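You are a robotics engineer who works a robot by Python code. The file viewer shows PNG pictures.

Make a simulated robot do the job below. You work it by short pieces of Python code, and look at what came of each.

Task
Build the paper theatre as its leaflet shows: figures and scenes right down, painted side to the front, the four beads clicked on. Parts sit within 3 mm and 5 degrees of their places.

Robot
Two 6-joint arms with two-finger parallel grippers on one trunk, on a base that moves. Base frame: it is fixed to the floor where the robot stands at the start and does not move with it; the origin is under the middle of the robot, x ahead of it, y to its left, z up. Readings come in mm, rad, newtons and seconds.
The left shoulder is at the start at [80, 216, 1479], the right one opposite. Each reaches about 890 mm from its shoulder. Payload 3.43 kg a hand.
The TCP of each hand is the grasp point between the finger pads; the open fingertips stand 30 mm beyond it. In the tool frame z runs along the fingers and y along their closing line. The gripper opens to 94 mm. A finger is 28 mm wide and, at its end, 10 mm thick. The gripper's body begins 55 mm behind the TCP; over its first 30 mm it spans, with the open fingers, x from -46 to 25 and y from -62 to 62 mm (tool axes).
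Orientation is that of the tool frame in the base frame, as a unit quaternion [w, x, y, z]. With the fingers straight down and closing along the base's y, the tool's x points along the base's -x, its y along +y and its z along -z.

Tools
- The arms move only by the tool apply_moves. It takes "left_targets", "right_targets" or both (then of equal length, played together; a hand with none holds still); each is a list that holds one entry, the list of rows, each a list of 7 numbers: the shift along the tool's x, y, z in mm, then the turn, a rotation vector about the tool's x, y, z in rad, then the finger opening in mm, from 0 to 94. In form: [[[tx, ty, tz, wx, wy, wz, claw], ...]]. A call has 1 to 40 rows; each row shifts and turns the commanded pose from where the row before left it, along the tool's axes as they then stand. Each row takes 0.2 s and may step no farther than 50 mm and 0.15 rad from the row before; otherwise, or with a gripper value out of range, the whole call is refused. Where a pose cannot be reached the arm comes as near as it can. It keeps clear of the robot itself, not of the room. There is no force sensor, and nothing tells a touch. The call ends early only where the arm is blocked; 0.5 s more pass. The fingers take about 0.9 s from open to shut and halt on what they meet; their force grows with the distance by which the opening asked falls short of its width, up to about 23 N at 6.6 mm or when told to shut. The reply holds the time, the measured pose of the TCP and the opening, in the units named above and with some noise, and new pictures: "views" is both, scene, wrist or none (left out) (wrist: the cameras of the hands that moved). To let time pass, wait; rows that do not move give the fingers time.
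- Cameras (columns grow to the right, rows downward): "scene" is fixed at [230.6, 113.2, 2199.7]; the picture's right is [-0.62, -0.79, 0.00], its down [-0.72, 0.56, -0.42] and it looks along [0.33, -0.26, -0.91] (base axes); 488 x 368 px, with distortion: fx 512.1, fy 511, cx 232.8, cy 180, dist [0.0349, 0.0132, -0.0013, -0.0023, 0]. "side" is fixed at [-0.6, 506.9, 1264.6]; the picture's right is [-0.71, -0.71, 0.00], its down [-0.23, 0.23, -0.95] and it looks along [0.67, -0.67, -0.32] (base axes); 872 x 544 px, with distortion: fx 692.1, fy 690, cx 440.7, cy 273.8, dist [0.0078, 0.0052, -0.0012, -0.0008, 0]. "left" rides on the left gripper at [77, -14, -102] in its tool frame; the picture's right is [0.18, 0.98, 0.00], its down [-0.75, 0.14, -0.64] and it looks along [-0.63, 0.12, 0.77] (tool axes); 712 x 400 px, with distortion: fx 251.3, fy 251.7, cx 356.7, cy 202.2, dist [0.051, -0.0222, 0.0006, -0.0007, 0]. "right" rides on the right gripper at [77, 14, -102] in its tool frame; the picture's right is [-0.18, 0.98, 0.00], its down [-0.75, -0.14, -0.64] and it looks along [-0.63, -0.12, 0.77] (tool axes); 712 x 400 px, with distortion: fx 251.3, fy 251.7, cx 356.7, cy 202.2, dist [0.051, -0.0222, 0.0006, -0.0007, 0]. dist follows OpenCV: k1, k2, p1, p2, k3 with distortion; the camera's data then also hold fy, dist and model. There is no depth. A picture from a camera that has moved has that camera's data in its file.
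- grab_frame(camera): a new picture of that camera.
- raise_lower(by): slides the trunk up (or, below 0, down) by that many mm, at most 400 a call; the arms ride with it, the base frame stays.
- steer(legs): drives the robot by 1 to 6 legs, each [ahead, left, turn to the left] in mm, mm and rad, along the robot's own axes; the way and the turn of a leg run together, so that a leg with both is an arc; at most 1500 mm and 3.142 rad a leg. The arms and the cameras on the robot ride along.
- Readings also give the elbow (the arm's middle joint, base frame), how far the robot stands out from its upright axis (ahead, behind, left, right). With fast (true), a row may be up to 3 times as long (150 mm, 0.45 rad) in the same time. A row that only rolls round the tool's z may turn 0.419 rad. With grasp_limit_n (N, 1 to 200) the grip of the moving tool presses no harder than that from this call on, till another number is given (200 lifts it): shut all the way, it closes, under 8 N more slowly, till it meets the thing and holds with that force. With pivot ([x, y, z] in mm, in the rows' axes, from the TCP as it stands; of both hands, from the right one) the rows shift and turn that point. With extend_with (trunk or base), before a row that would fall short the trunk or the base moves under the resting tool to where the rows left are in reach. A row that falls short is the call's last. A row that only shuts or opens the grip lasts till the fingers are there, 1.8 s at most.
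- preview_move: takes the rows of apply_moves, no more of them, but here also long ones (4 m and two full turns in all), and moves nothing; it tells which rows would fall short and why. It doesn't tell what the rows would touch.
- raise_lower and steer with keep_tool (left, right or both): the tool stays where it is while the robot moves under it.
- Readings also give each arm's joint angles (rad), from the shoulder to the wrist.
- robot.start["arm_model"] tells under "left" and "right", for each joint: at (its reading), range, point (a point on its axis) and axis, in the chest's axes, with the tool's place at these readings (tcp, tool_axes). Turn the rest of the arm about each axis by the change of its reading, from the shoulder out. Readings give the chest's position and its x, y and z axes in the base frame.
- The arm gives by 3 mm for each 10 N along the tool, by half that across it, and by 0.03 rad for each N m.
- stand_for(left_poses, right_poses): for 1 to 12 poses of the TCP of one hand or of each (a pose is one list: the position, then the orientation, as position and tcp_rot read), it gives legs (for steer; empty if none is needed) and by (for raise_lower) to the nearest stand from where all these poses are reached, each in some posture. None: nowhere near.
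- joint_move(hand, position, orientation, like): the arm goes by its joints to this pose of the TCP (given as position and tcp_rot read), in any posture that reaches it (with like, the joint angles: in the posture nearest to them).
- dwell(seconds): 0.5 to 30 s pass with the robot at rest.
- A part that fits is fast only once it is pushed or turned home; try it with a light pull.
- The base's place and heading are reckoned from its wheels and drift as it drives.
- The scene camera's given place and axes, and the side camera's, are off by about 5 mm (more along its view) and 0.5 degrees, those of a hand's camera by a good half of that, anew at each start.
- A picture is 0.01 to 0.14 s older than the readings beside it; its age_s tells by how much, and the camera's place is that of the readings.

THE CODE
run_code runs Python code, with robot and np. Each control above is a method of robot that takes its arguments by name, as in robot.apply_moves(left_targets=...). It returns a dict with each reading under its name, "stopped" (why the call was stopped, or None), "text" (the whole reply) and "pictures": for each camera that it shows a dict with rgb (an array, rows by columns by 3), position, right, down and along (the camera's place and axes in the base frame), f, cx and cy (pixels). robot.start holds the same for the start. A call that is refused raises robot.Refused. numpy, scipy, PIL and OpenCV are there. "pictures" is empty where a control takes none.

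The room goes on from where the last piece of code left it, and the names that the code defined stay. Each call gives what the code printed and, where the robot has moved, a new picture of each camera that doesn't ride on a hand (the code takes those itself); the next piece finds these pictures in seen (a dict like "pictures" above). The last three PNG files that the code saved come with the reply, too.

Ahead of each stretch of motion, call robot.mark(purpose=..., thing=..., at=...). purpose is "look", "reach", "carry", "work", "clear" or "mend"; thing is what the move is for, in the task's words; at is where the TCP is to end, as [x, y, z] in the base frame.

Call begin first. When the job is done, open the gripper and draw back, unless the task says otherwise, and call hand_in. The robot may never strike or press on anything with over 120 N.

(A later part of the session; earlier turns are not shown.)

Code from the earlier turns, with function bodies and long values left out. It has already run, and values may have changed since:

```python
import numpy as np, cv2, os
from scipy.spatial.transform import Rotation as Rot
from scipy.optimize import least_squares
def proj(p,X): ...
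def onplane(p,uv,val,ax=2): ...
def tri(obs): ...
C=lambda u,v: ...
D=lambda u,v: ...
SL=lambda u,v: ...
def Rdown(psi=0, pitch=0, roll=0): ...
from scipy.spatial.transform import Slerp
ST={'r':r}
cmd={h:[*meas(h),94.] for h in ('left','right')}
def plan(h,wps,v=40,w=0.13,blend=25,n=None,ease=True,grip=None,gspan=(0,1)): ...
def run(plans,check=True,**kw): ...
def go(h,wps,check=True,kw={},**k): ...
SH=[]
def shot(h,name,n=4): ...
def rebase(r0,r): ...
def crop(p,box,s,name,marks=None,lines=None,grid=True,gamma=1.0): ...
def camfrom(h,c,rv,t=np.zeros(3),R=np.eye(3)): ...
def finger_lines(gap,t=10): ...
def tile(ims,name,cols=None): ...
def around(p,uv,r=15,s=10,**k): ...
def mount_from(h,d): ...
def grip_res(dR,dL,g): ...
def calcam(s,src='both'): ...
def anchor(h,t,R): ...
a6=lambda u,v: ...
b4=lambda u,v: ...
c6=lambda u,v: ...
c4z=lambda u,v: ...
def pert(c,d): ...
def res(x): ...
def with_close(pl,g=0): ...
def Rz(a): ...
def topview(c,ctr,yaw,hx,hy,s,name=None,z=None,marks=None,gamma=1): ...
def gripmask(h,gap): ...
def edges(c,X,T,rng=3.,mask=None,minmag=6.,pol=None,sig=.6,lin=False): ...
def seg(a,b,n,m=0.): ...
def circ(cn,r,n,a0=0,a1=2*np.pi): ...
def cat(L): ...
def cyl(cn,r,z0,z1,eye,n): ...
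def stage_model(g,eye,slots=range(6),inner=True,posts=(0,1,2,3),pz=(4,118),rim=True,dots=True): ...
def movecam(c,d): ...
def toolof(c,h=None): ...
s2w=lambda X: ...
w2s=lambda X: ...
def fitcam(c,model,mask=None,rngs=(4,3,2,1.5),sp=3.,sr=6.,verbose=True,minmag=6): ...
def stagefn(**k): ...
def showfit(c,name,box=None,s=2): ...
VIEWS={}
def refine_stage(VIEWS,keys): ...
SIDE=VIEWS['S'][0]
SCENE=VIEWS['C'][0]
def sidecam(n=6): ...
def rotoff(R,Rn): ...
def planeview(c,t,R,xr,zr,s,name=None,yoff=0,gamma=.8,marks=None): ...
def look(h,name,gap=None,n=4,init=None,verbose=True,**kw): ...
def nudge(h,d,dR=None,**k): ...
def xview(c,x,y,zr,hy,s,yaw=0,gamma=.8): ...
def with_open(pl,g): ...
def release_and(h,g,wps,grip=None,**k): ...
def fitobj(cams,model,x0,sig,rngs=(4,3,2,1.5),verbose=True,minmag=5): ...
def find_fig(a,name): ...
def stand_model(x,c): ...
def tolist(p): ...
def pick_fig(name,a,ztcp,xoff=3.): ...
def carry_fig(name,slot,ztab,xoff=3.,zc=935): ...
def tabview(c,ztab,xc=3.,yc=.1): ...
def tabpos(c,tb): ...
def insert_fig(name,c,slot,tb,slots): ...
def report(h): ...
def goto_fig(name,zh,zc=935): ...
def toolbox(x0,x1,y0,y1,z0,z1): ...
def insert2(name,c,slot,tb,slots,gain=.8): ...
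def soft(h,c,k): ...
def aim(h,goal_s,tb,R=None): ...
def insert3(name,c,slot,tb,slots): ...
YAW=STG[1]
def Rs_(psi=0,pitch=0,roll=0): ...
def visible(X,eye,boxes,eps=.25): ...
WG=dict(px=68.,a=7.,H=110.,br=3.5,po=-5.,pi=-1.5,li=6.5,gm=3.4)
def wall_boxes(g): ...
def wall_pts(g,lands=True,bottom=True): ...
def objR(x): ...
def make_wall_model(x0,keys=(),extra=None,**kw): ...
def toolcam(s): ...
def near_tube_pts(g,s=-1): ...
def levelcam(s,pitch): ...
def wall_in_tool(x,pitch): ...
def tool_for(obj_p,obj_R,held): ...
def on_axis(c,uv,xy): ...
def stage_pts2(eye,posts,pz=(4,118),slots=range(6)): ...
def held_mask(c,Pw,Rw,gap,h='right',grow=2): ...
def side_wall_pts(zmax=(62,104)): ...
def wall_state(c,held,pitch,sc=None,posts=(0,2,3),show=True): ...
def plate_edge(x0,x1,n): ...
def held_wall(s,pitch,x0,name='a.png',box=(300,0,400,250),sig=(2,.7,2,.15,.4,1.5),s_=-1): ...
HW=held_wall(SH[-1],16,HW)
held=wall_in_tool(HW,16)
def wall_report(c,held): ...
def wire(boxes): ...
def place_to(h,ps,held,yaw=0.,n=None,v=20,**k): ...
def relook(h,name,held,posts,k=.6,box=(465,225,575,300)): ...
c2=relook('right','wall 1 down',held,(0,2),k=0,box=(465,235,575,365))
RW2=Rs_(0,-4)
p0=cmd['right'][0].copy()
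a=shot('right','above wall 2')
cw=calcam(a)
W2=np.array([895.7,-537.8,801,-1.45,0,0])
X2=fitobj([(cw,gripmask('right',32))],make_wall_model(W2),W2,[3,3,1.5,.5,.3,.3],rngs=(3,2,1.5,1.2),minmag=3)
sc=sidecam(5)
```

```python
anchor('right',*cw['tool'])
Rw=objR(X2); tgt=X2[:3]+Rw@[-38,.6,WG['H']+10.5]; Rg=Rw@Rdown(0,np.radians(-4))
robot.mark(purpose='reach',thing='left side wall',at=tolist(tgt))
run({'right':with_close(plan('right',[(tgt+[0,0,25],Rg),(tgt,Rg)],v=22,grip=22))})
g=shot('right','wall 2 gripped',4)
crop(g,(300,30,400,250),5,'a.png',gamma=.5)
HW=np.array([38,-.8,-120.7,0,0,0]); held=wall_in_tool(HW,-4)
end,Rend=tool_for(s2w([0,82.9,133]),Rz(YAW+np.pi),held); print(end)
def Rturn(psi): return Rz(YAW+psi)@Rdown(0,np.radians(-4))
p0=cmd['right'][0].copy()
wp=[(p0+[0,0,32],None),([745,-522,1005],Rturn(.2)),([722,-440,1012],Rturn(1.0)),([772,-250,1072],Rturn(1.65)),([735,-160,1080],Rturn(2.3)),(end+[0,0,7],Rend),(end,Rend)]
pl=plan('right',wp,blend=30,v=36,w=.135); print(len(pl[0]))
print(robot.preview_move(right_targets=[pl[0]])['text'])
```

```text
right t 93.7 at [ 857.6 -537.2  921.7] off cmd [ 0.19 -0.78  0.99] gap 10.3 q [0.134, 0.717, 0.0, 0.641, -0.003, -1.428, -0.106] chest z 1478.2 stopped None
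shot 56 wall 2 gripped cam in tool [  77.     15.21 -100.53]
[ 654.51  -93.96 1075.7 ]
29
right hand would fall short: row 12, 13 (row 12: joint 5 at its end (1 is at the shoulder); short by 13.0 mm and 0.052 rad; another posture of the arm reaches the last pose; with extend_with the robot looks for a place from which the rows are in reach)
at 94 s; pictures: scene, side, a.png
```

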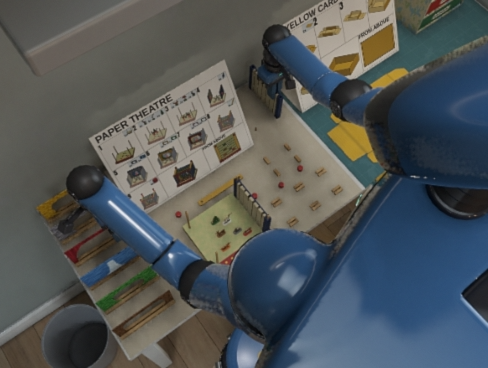

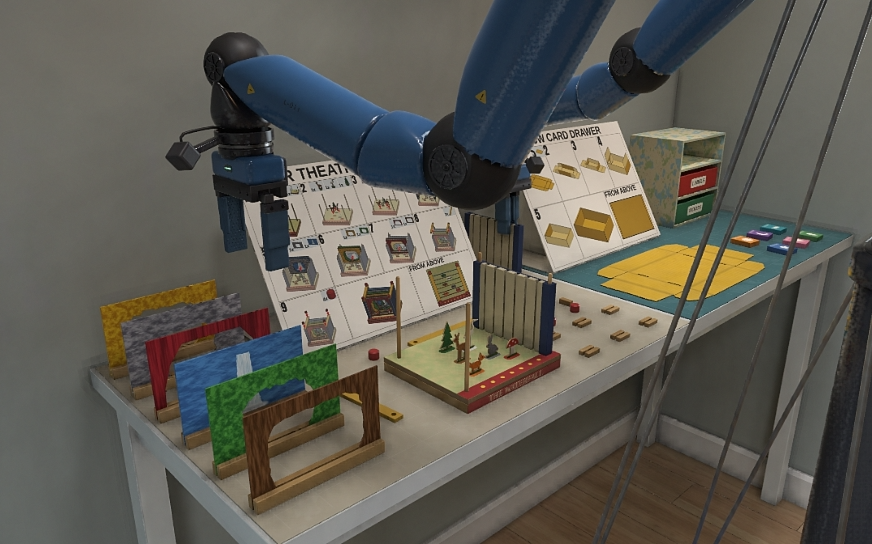

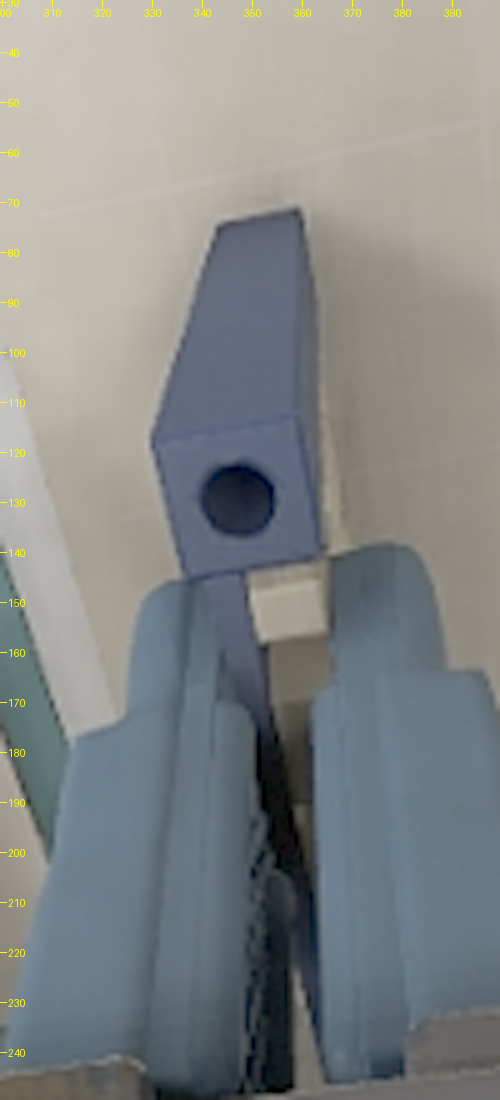

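```python
def ik(h,p,R,chest=None):
    ch=np.array(ST['r']['chest position'] if chest is None else chest,float)
    S=ch+[79.6,215.8*(1 if h=='left' else -1),0]; w=np.array(p)-205*R[:,2]-S
    r=np.hypot(w[0],w[1]); hd=np.arctan2(w[1],w[0]); d=np.hypot(r,w[2]); l1,l2=364.4,319.6
    if d>=l1+l2: return dict(d=d,q6=9,q2=9,q4=0,hd=hd)
    a=np.arctan2(r,-w[2]); b=np.arccos((l1*l1+d*d-l2*l2)/(2*l1*d)); g=np.arccos((l2*l2+d*d-l1*l1)/(2*l2*d))
    q2=a-b-.102; q24=a+g+.116; f=np.array([np.sin(q24)*np.cos(hd),np.sin(q24)*np.sin(hd),-np.cos(q24)])
    el=S+l1*np.array([np.sin(a-b)*np.cos(hd),np.sin(a-b)*np.sin(hd),-np.cos(a-b)])
    return dict(d=d,q6=np.arccos(np.clip(f@R[:,2],-1,1)),q2=q2,q4=q24-q2,hd=hd,elbow=el)
def trace(h,rows):
    p,R=cmd[h][0].copy(),cmd[h][1].copy(); out=[]
    for r in rows: p=p+R@np.array(r[:3]); R=R@Rot.from_rotvec(r[3:6]).as_matrix(); out.append((p,R))
    return out
def margins(h,rows,chest=None):
    o=[ik(h,p,R,chest) for p,R in trace(h,rows)]; print('q6',np.array([x['q6'] for x in o])); print('d max',max(x['d'] for x in o))
wp=[(p0+[0,0,32],None),([748,-522,985],Rturn(.2)),([728,-440,992],Rturn(1.0)),([770,-320,1030],Rturn(1.5)),([783,-230,1072],Rturn(1.75)),([740,-155,1081],Rturn(2.3)),(end+[3,0,6],Rend),(end,Rend)]
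pl=plan('right',wp,blend=30,v=36,w=.135); margins('right',pl[0])
for p,R in trace('right',pl[0])[::2]:
    Pw=p+R@held[0]; Rw=R@held[1]; print(Pw+Rw@[-75,0,0],Pw+Rw@[75,0,0])
print(robot.preview_move(right_targets=[pl[0]])['text'])
```

```text
q6 [1.51 1.65 1.77 1.84 1.88 1.9  1.92 1.92 1.93 1.93 1.94 1.94 1.95 1.95 1.96 1.97 1.97 1.98 1.98 1.98 1.98 1.98 1.99 1.99 1.99 2.   2.   1.99 1.99]
d max 659.9318224008334
[ 820.59 -536.33  818.19] [ 970.53 -540.23  818.6 ]
[ 765.92 -532.76  848.14] [ 915.52 -521.71  848.34]
[ 720.97 -527.43  861.74] [ 867.31 -494.5   861.74]
[ 707.84 -507.98  867.03] [ 840.55 -438.07  867.03]
[ 706.78 -486.23  869.69] [ 816.69 -384.16  869.69]
[ 715.59 -454.86  876.9 ] [ 795.12 -327.68  876.9 ]
[ 743.41 -403.01  894.3 ] [ 787.06 -259.51  894.3 ]
[ 770.86 -341.13  916.87] [ 778.94 -191.34  916.87]
[ 785.19 -281.77  943.8 ] [ 767.   -132.88  943.8 ]
[ 780.1  -234.54  954.86] [725.9  -94.67 954.86]
[ 768.43 -196.49  958.69] [679.66 -75.57 958.69]
[ 750.85 -163.94  960.42] [633.64 -70.32 960.42]
[ 729.33 -135.79  960.68] [591.78 -75.94 960.68]
[ 700.19 -103.26  960.23] [551.8  -81.31 960.23]
[691.51 -94.16 955.  ] [541.57 -90.1  955.  ]
every row is in reach
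at 94 s; pictures: scene, side
```

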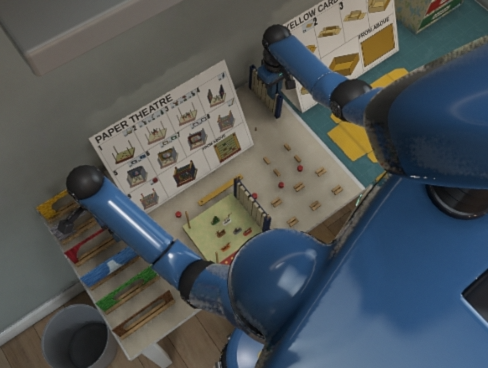

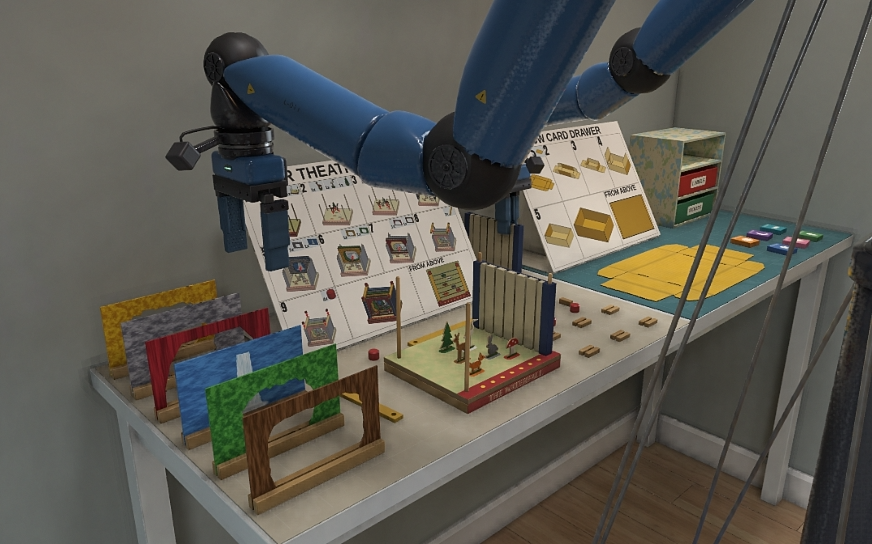

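```python
c51=SH[51]['vis']
LF={'BR':tri([(SIDE,SL(1075,665)),(c51,D(590,321)),(VIEWS['1'][0],D(137,170))])[0],'TR':tri([(SIDE,SL(860,65)),(SCENE,C(819,78))])[0],'TL':tri([(SIDE,SL(34,177)),(SCENE,C(275,396))])[0],'BL':tri([(c51,D(1066,238)),(VIEWS['1'][0],D(646,271))])[0]}
print(LF)
lu=LF['BL']-LF['BR']; LW=np.linalg.norm(lu); lu/=LW; lv=LF['TR']-LF['BR']; lv-=lu*(lv@lu); LH=np.linalg.norm(lv); lv/=LH; ln=np.cross(lu,lv); ln*=np.sign(ln[2])
def leaf_dist(X):
    Y=np.atleast_2d(X)-LF['BR']; u,v,n=Y@lu,Y@lv,Y@ln
    return np.sqrt(np.maximum(0,np.maximum(-u,u-LW))**2+np.maximum(0,np.maximum(-v,v-LH))**2+np.maximum(n,0)**2)
def boxpts(b,n=5): return np.array([[x,y,z] for x in np.linspace(b[0],b[1],n) for y in np.linspace(b[2],b[3],n) for z in np.linspace(b[4],b[5],n)])
def dense(tr,k=4):
    out=[]
    for (p0_,Ra),(p1_,Rb) in zip(tr[:-1],tr[1:]):
        sl=Slerp([0,1],Rot.from_matrix([Ra,Rb]))
        for s in np.arange(k)/k: out.append((p0_+(p1_-p0_)*s,sl(s).as_matrix()))
    return out+[tr[-1]]
WP=np.array([[x,y,z] for x in np.linspace(-75,75,16) for y in(-7,7) for z in(0,55,110)])
wp=[(p0+[0,0,45],None),([725,-522,998],Rturn(.15)),([700,-440,1000],Rturn(1.0)),([760,-320,1035],Rturn(1.52)),([783,-230,1072],Rturn(1.75)),([740,-155,1081],Rturn(2.3)),(end+[3,0,6],Rend),(end,Rend)]
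pl=plan('right',wp,blend=28,v=36,w=.135); margins('right',pl[0])
tr=dense(trace('right',pl[0]))
print('leaflet',min(leaf_dist((WP@held[1].T+held[0])@R.T+p).min() for p,R in tr))
def stage_dist(X,boxes):
    Y=w2s(X); return min(np.linalg.norm(np.maximum(0,np.maximum(np.array(b[0::2])-Y,Y-np.array(b[1::2]))),axis=1).min() for b in boxes)
POSTB=[[sx*68-3,sx*68+3,sy*83-3,sy*83+3,0,125] for sx in(1,-1) for sy in(1,-1)]
print('right wall',min(stage_dist((WP@held[1].T+held[0])@R.T+p,[[-75,75,-90,-76,0,125]]) for p,R in tr),'posts',min(stage_dist((WP@held[1].T+held[0])@R.T+p,POSTB) for p,R in tr))
print(robot.preview_move(right_targets=[pl[0]])['text'])
```

```text
{'BR': array([ 790.52, -411.36,  803.61]), 'TR': array([ 939.85, -416.72, 1064.27]), 'TL': array([ 950.41,    3.18, 1065.11]), 'BL': array([798.87,   9.35, 807.37])}
q6 [1.51 1.65 1.77 1.86 1.92 1.95 1.97 1.98 1.98 1.98 1.98 1.98 1.99 1.99 1.98 1.98 1.98 1.98 1.98 1.98 1.98 1.98 1.98 1.99 1.99 1.99 2.   2.   1.99 1.99]
d max 659.3499691395022
leaflet 22.160656953567717
right wall 67.91346822493364 posts 8.899999999999997
every row is in reach
at 94 s; pictures: scene, side
```

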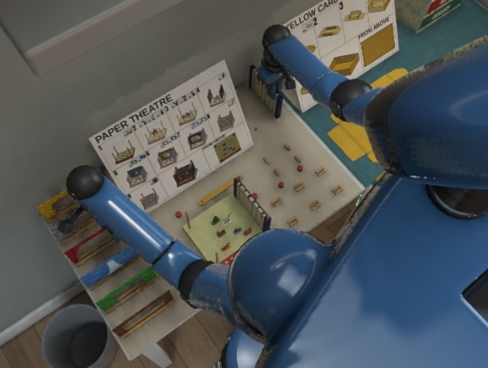

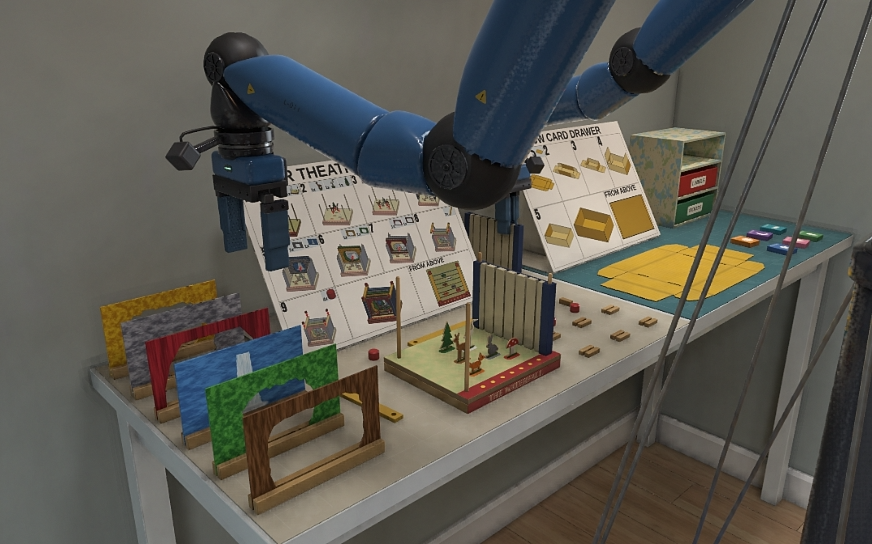

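```python
robot.mark(purpose='carry',thing='left side wall',at=tolist(end))
run({'right':pl})
s=shot('right','wall 2 hover',5)
cl=levelcam(s,-4)
HW=np.array([38,-.8,-121.5,0,0,0])
P3=np.array([[-68,0,WG['H']],[-75,-7,0],[-75,7,0]]); pts=np.array([(347,129.3),(343,74.5),(359.3,71)])
HW=least_squares(lambda x:np.r_[(proj(cl,P3@objR(x).T+x[:3])-pts).ravel()/.4,(x-HW)/[2,.7,2,.1,.4,.5]],HW).x; print(HW)
HW=held_wall(s,-4,HW,box=(300,30,400,250)); held=wall_in_tool(HW,-4)
c=calcam(s); t,R=c['tool']
c2=fitcam(c,stagefn(inner=False,posts=(0,2)),held_mask(c,t+R@held[0],R@held[1],s['gap']),rngs=(4,3,2,1.5,1.2),sp=2,sr=4); c2['hand']='right'; c2['tool']=toolof(c2); s['vis']=c2
print('minus cmd',(c2['tool'][0]-cmd['right'][0])@Rz(YAW))
def wall_report(c,held):
    t,R=c['tool']; Pw=t+R@held[0]; Rw=R@held[1]
    e=[w2s(Pw+Rw@[s*68,0,0]) for s in(-1,1)]
    print('  bores at',e[0],e[1],'rot',rotoff(Rw,Rz(YAW+(np.pi if e[0][0]>0 else 0)))); return Pw,Rw
Pw,Rw=wall_report(c2,held)
showfit(c2,'c.png')
sc=sidecam(5)
L=[proj(sc,l@Rw.T+Pw) for l in wire(wall_boxes(WG)[:2])]+[(proj(sc,s2w([[sx*67.9,82.9,125],[sx*67.9,82.9,60]])),(255,0,255)) for sx in(1,-1)]
crop(sc,(380,190,490,330),9,'b.png',gamma=.75,lines=L)
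```

```text
right t 100.3 at [ 653.   -95.7 1079.4] off cmd [-1.51 -1.74  3.7 ] gap 10.3 q [-0.833, 0.466, 0.0, 1.581, -0.051, -1.998, -2.299] chest z 1478.2 stopped None
shot 57 wall 2 hover cam in tool [  77.69   12.51 -101.16]
[  38.58   -0.84 -122.13    0.      0.14   -0.17]
obj [  38.19   -0.73 -120.5     0.      0.03   -0.13] n 122 med 0.08 inl 0.93
fit d [-0.88 -2.56 -0.3   3.97 -1.5  -6.83] n 306 med err 0.13 inl 0.88
minus cmd [-1.68 -2.76  2.97]
  bores at [ 65.85  80.89 135.94] [-70.14  82.31 136.6 ] rot [  9.02   4.57 -10.51]
at 100 s; pictures: scene, side, a.png, c.png, b.png
```

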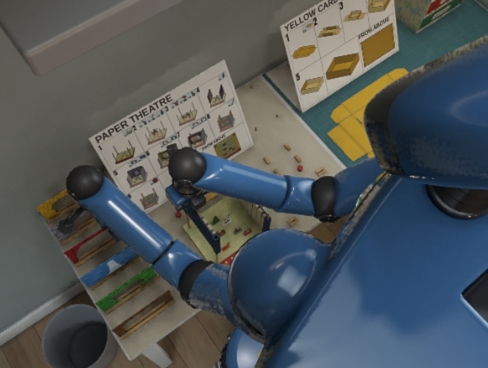

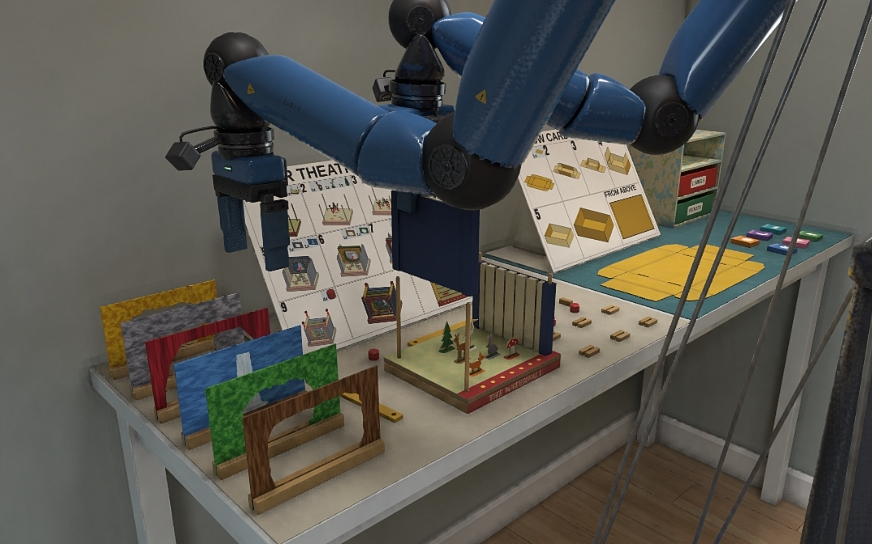

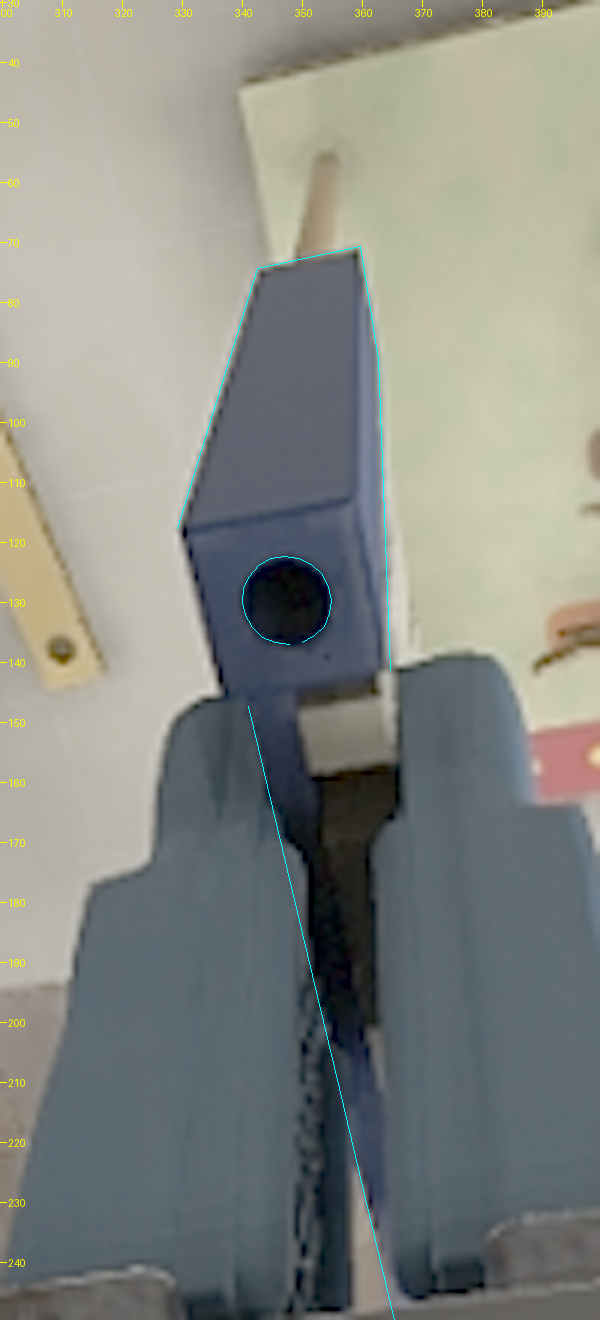

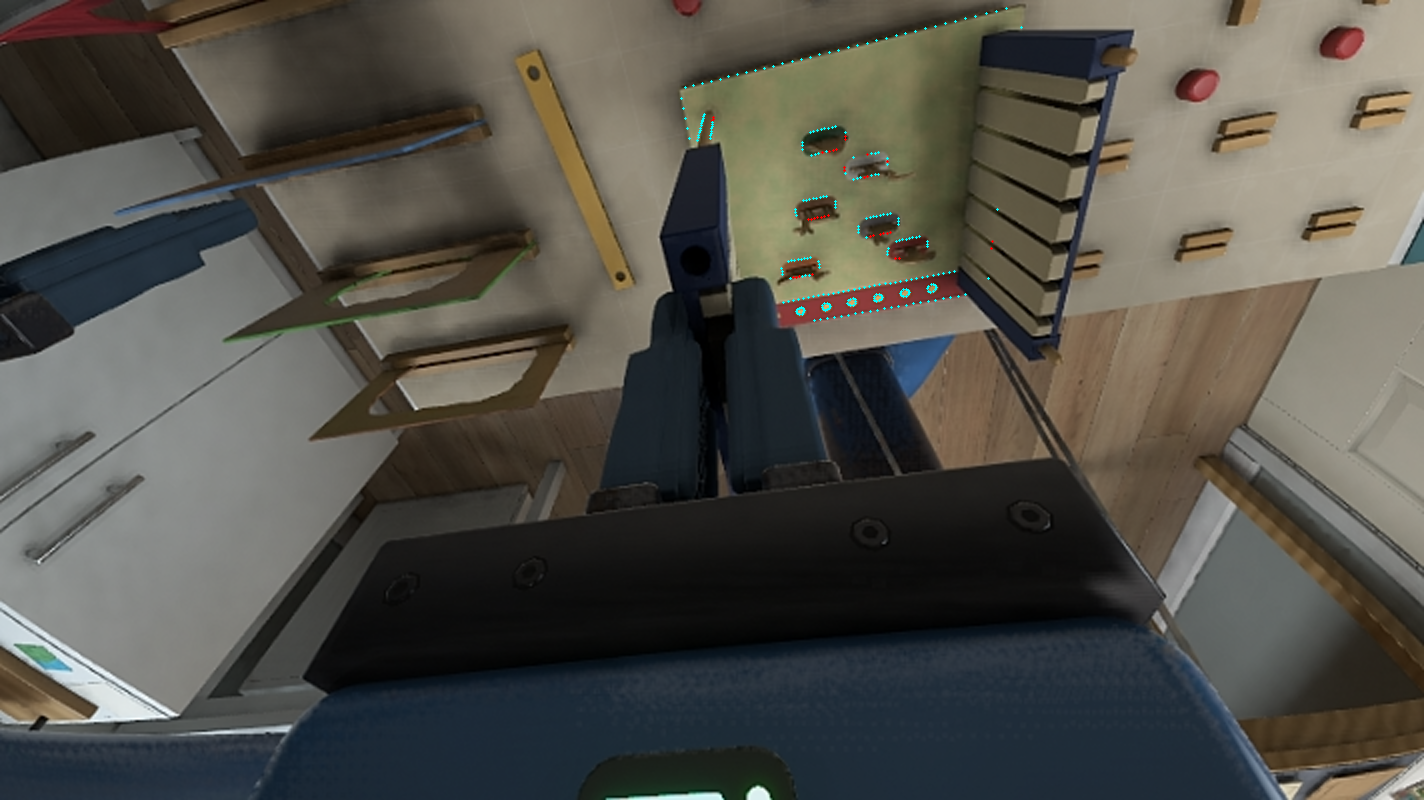

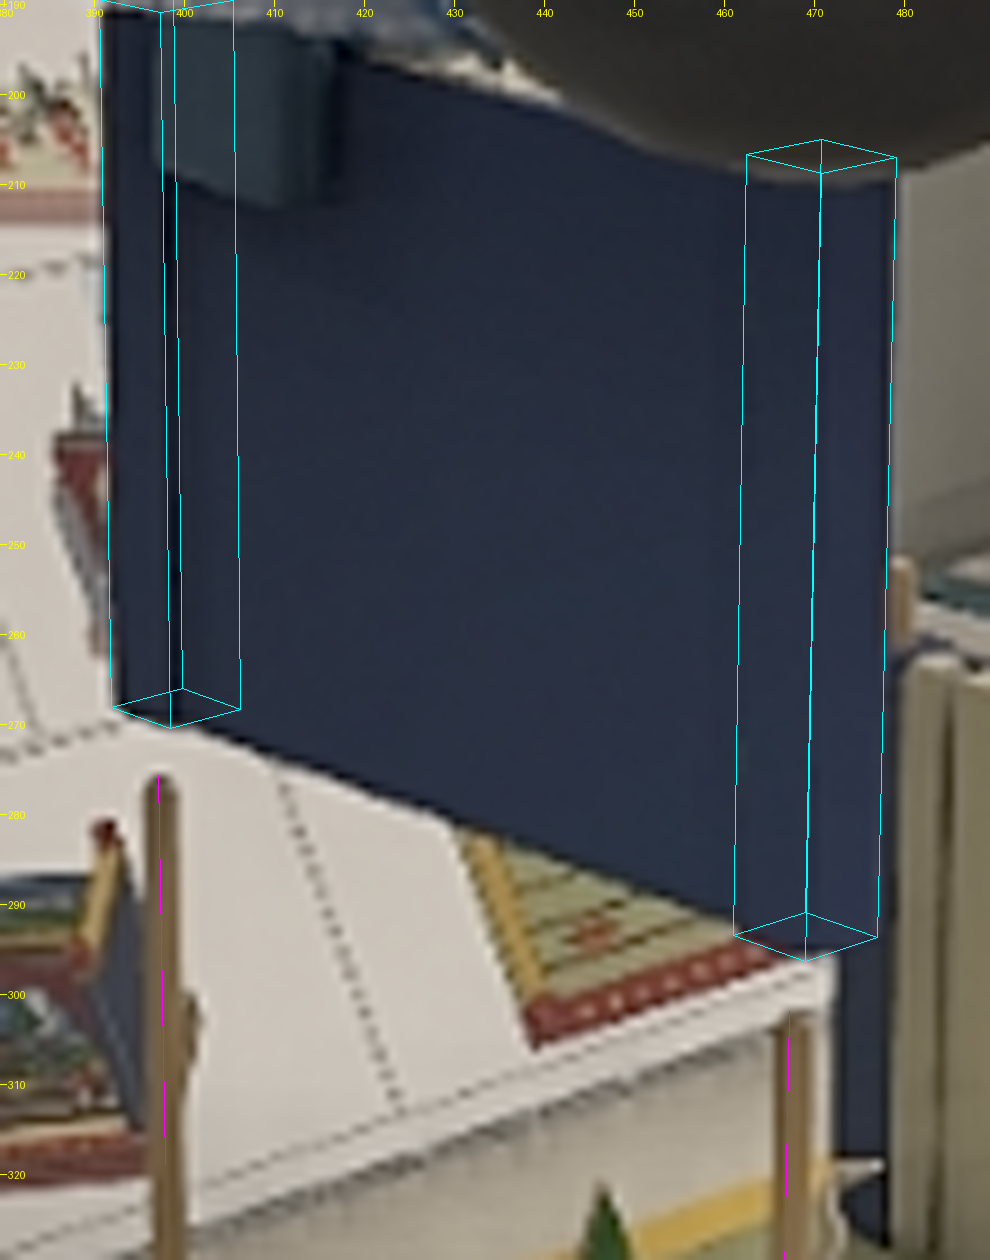

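```python
soft('right',c2,.9)
place_to('right',[0,82.9,127.5],held,yaw=np.pi,n=3)
c2=relook('right','wall 2 tips',held,(0,),box=(380,250,490,330))
showfit(c2,'c.png',(325,30,385,90),14)
```

```text
right t 101.2 at [ 655.4  -93.6 1071.1] off cmd [0.98 0.34 1.01] gap 10.3 q [-0.836, 0.463, 0.0, 1.559, -0.061, -1.974, -2.313] chest z 1478.2 stopped None
shot 58 wall 2 tips cam in tool [  77.01   14.14 -102.4 ]
fit d [-0.08 -1.49  0.29  2.55 -0.68  4.03] n 287 med err 0.11 inl 0.90
  minus cmd [ 0.21 -1.4   0.44] [ 2.55 -0.68  4.03]
  bores at [ 68.28  81.93 127.96] [-67.72  81.38 127.88] rot [ 2.55 -0.68  4.03]
at 101 s; pictures: scene, side, b.png, c.png
```

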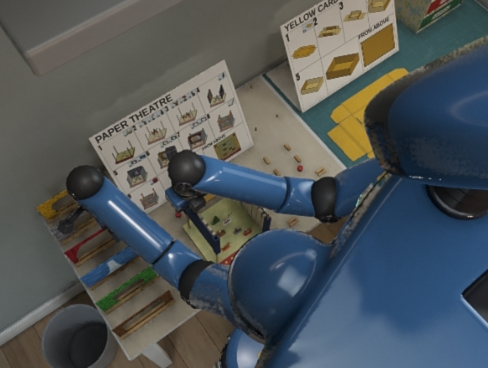

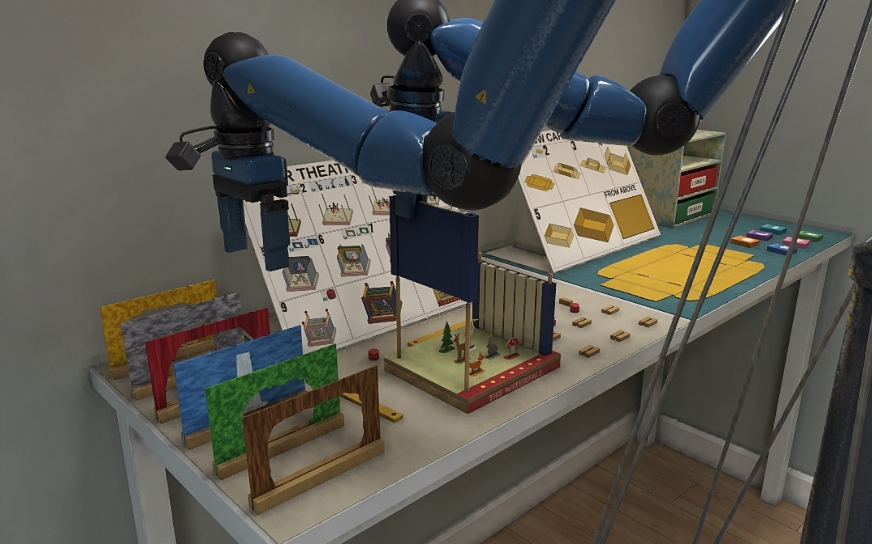

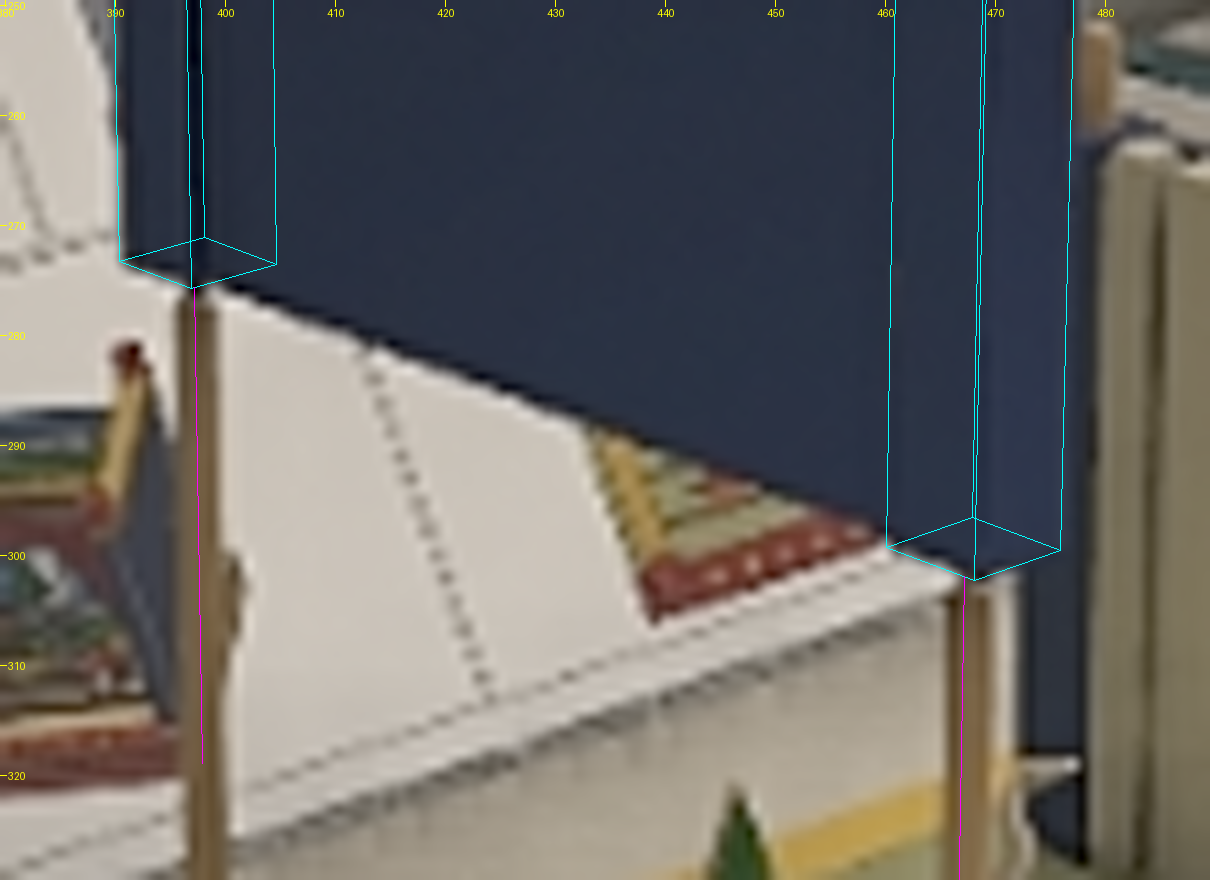

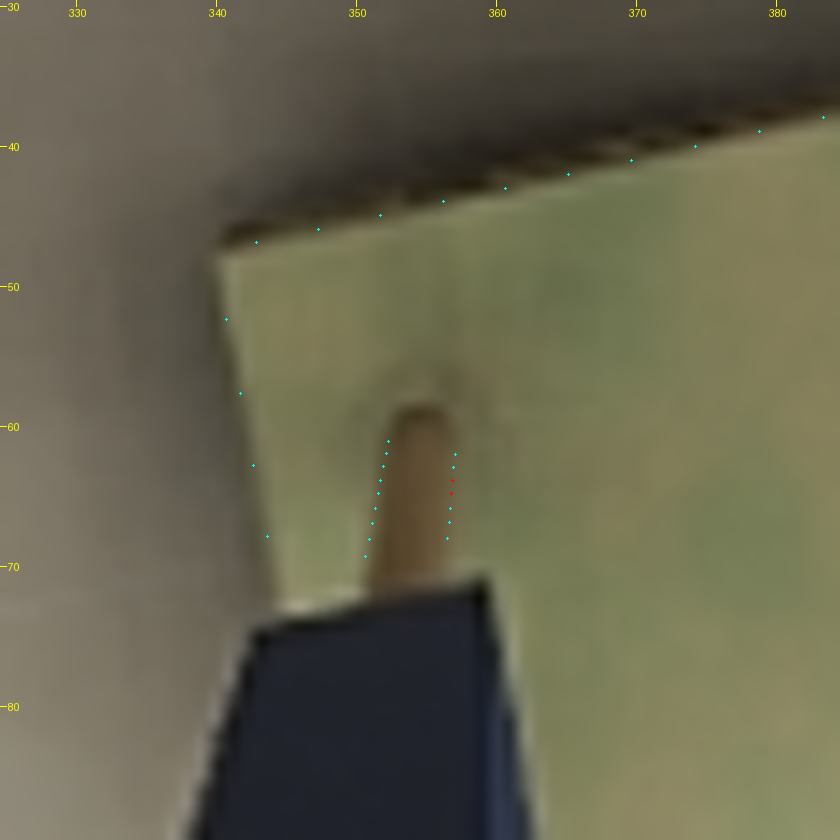

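```python
cmd['right'][1]=Rot.from_matrix([cmd['right'][1],tool_for(s2w([0,0,0]),Rz(YAW+np.pi),held)[1]]).mean(weights=[.6,.4]).as_matrix()
w1=tool_for(s2w([0,83.0,126.5]),Rz(YAW+np.pi),held); w2=tool_for(s2w([0,83.0,118.5]),Rz(YAW+np.pi),held)
pa=plan('right',[w1],n=1); keep=list(cmd['right']); cmd['right']=pa[1]; pb=plan('right',[w2],n=3); cmd['right']=keep
run({'right':(pa[0]+pb[0],pb[1])})
c2=relook('right','wall 2 started',held,(0,),k=0,box=(380,250,490,330))
HW2=held_wall(SH[-1],-4,HW,name=None)
```

```text
right t 102.5 at [ 656.4  -93.  1061.8] off cmd [1.98 0.84 0.71] gap 10.3 q [-0.838, 0.461, 0.0, 1.529, -0.061, -1.95, -2.309] chest z 1478.2 stopped None
shot 59 wall 2 started cam in tool [  75.44   14.18 -101.51]
fit d [-0.93 -0.06 -0.01 -3.44  0.48  4.18] n 282 med err 0.11 inl 0.90
  minus cmd [-0.64 -0.25 -0.27] [-3.44  0.48  4.18]
  bores at [ 67.31  82.46 118.22] [-68.69  81.89 118.27] rot [-3.44  0.48  4.18]
obj [  38.15   -0.76 -120.26    0.     -0.01   -0.15] n 122 med 0.09 inl 0.93
at 102 s; pictures: scene, side, b.png
```

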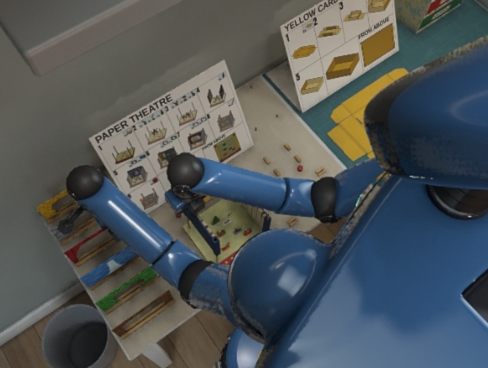

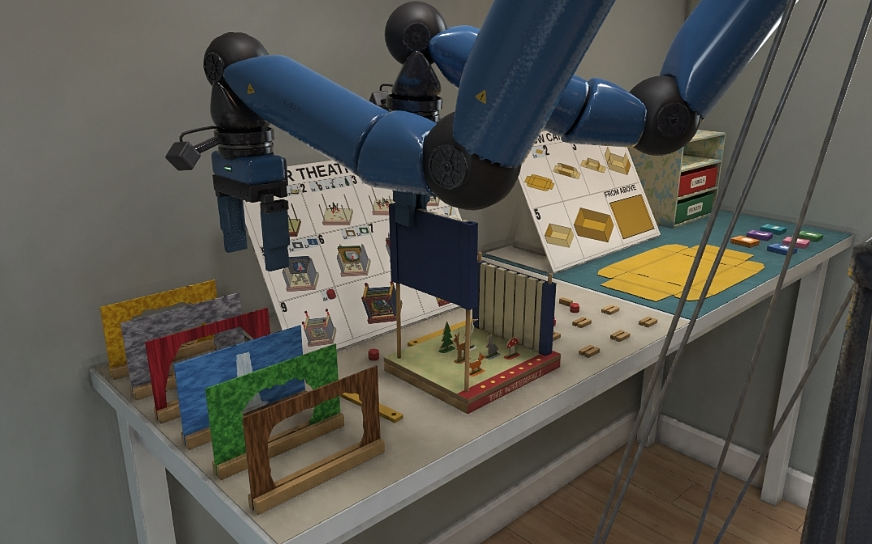

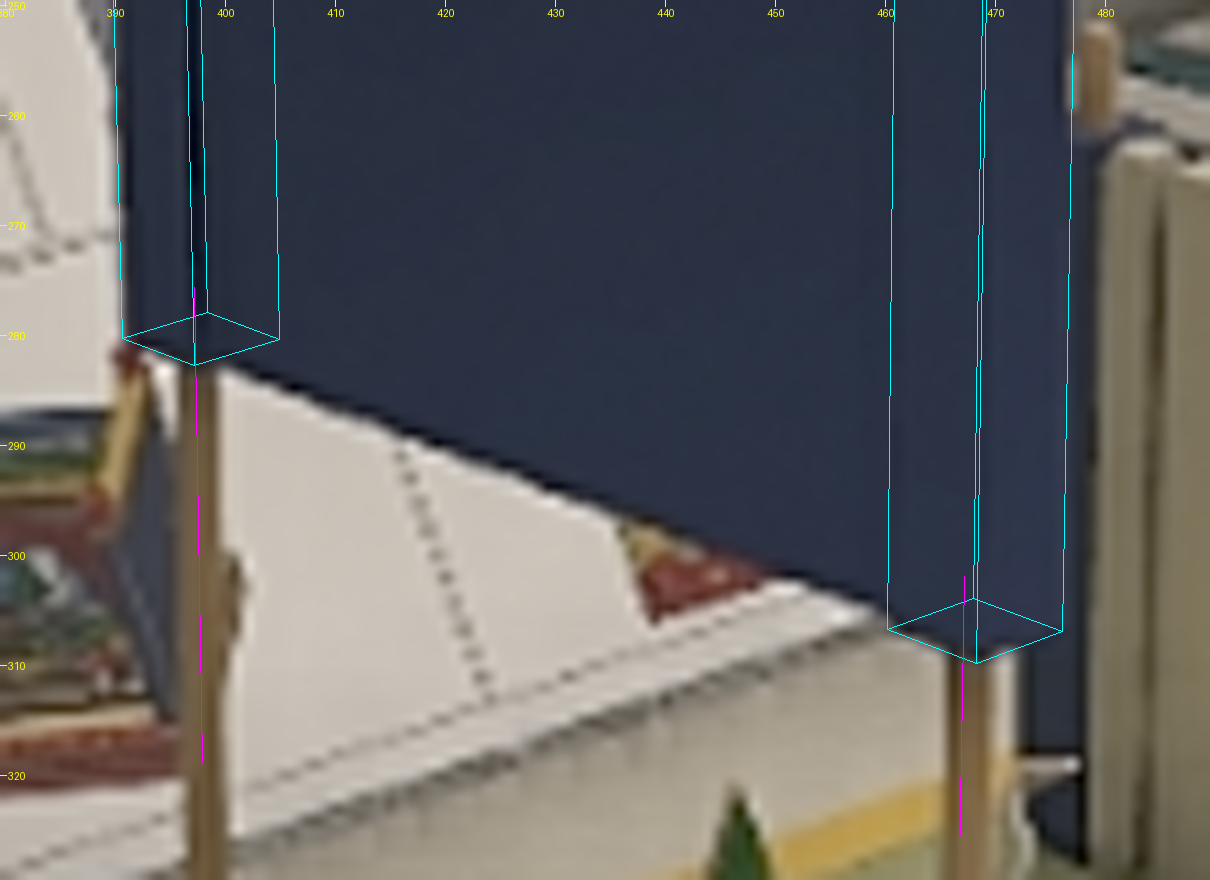

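```python
soft('right',c2,.4); cmd['right'][1]=tool_for(s2w([0,0,0]),Rz(YAW+np.pi),held)[1]
robot.mark(purpose='work',thing='left side wall',at=tolist(tool_for(s2w([0,82.9,0]),Rz(YAW+np.pi),held)[0]))
place_to('right',[0,82.9,-.8],held,yaw=np.pi,v=16)
c2=relook('right','wall 2 down',held,(),k=0,box=(380,265,490,405))
showfit(c2,'c.png')
```

```text
right t 104.6 at [654.2 -93.5 942.7] off cmd [-0.22  0.44  0.91] gap 10.3 q [-0.836, 0.417, 0.0, 1.223, -0.058, -1.599, -2.288] chest z 1478.0 stopped None
shot 60 wall 2 down cam in tool [  78.64   13.29 -102.  ]
fit d [-0.41  0.5   1.31 -3.88 -2.63  2.37] n 245 med err 0.08 inl 0.98
  minus cmd [-0.22  0.35  1.19] [-3.88 -2.63  2.37]
  bores at [68.11 82.86  0.47] [-67.89  82.54   0.1 ] rot [-3.88 -2.63  2.37]
at 105 s; pictures: scene, side, b.png, c.png
```

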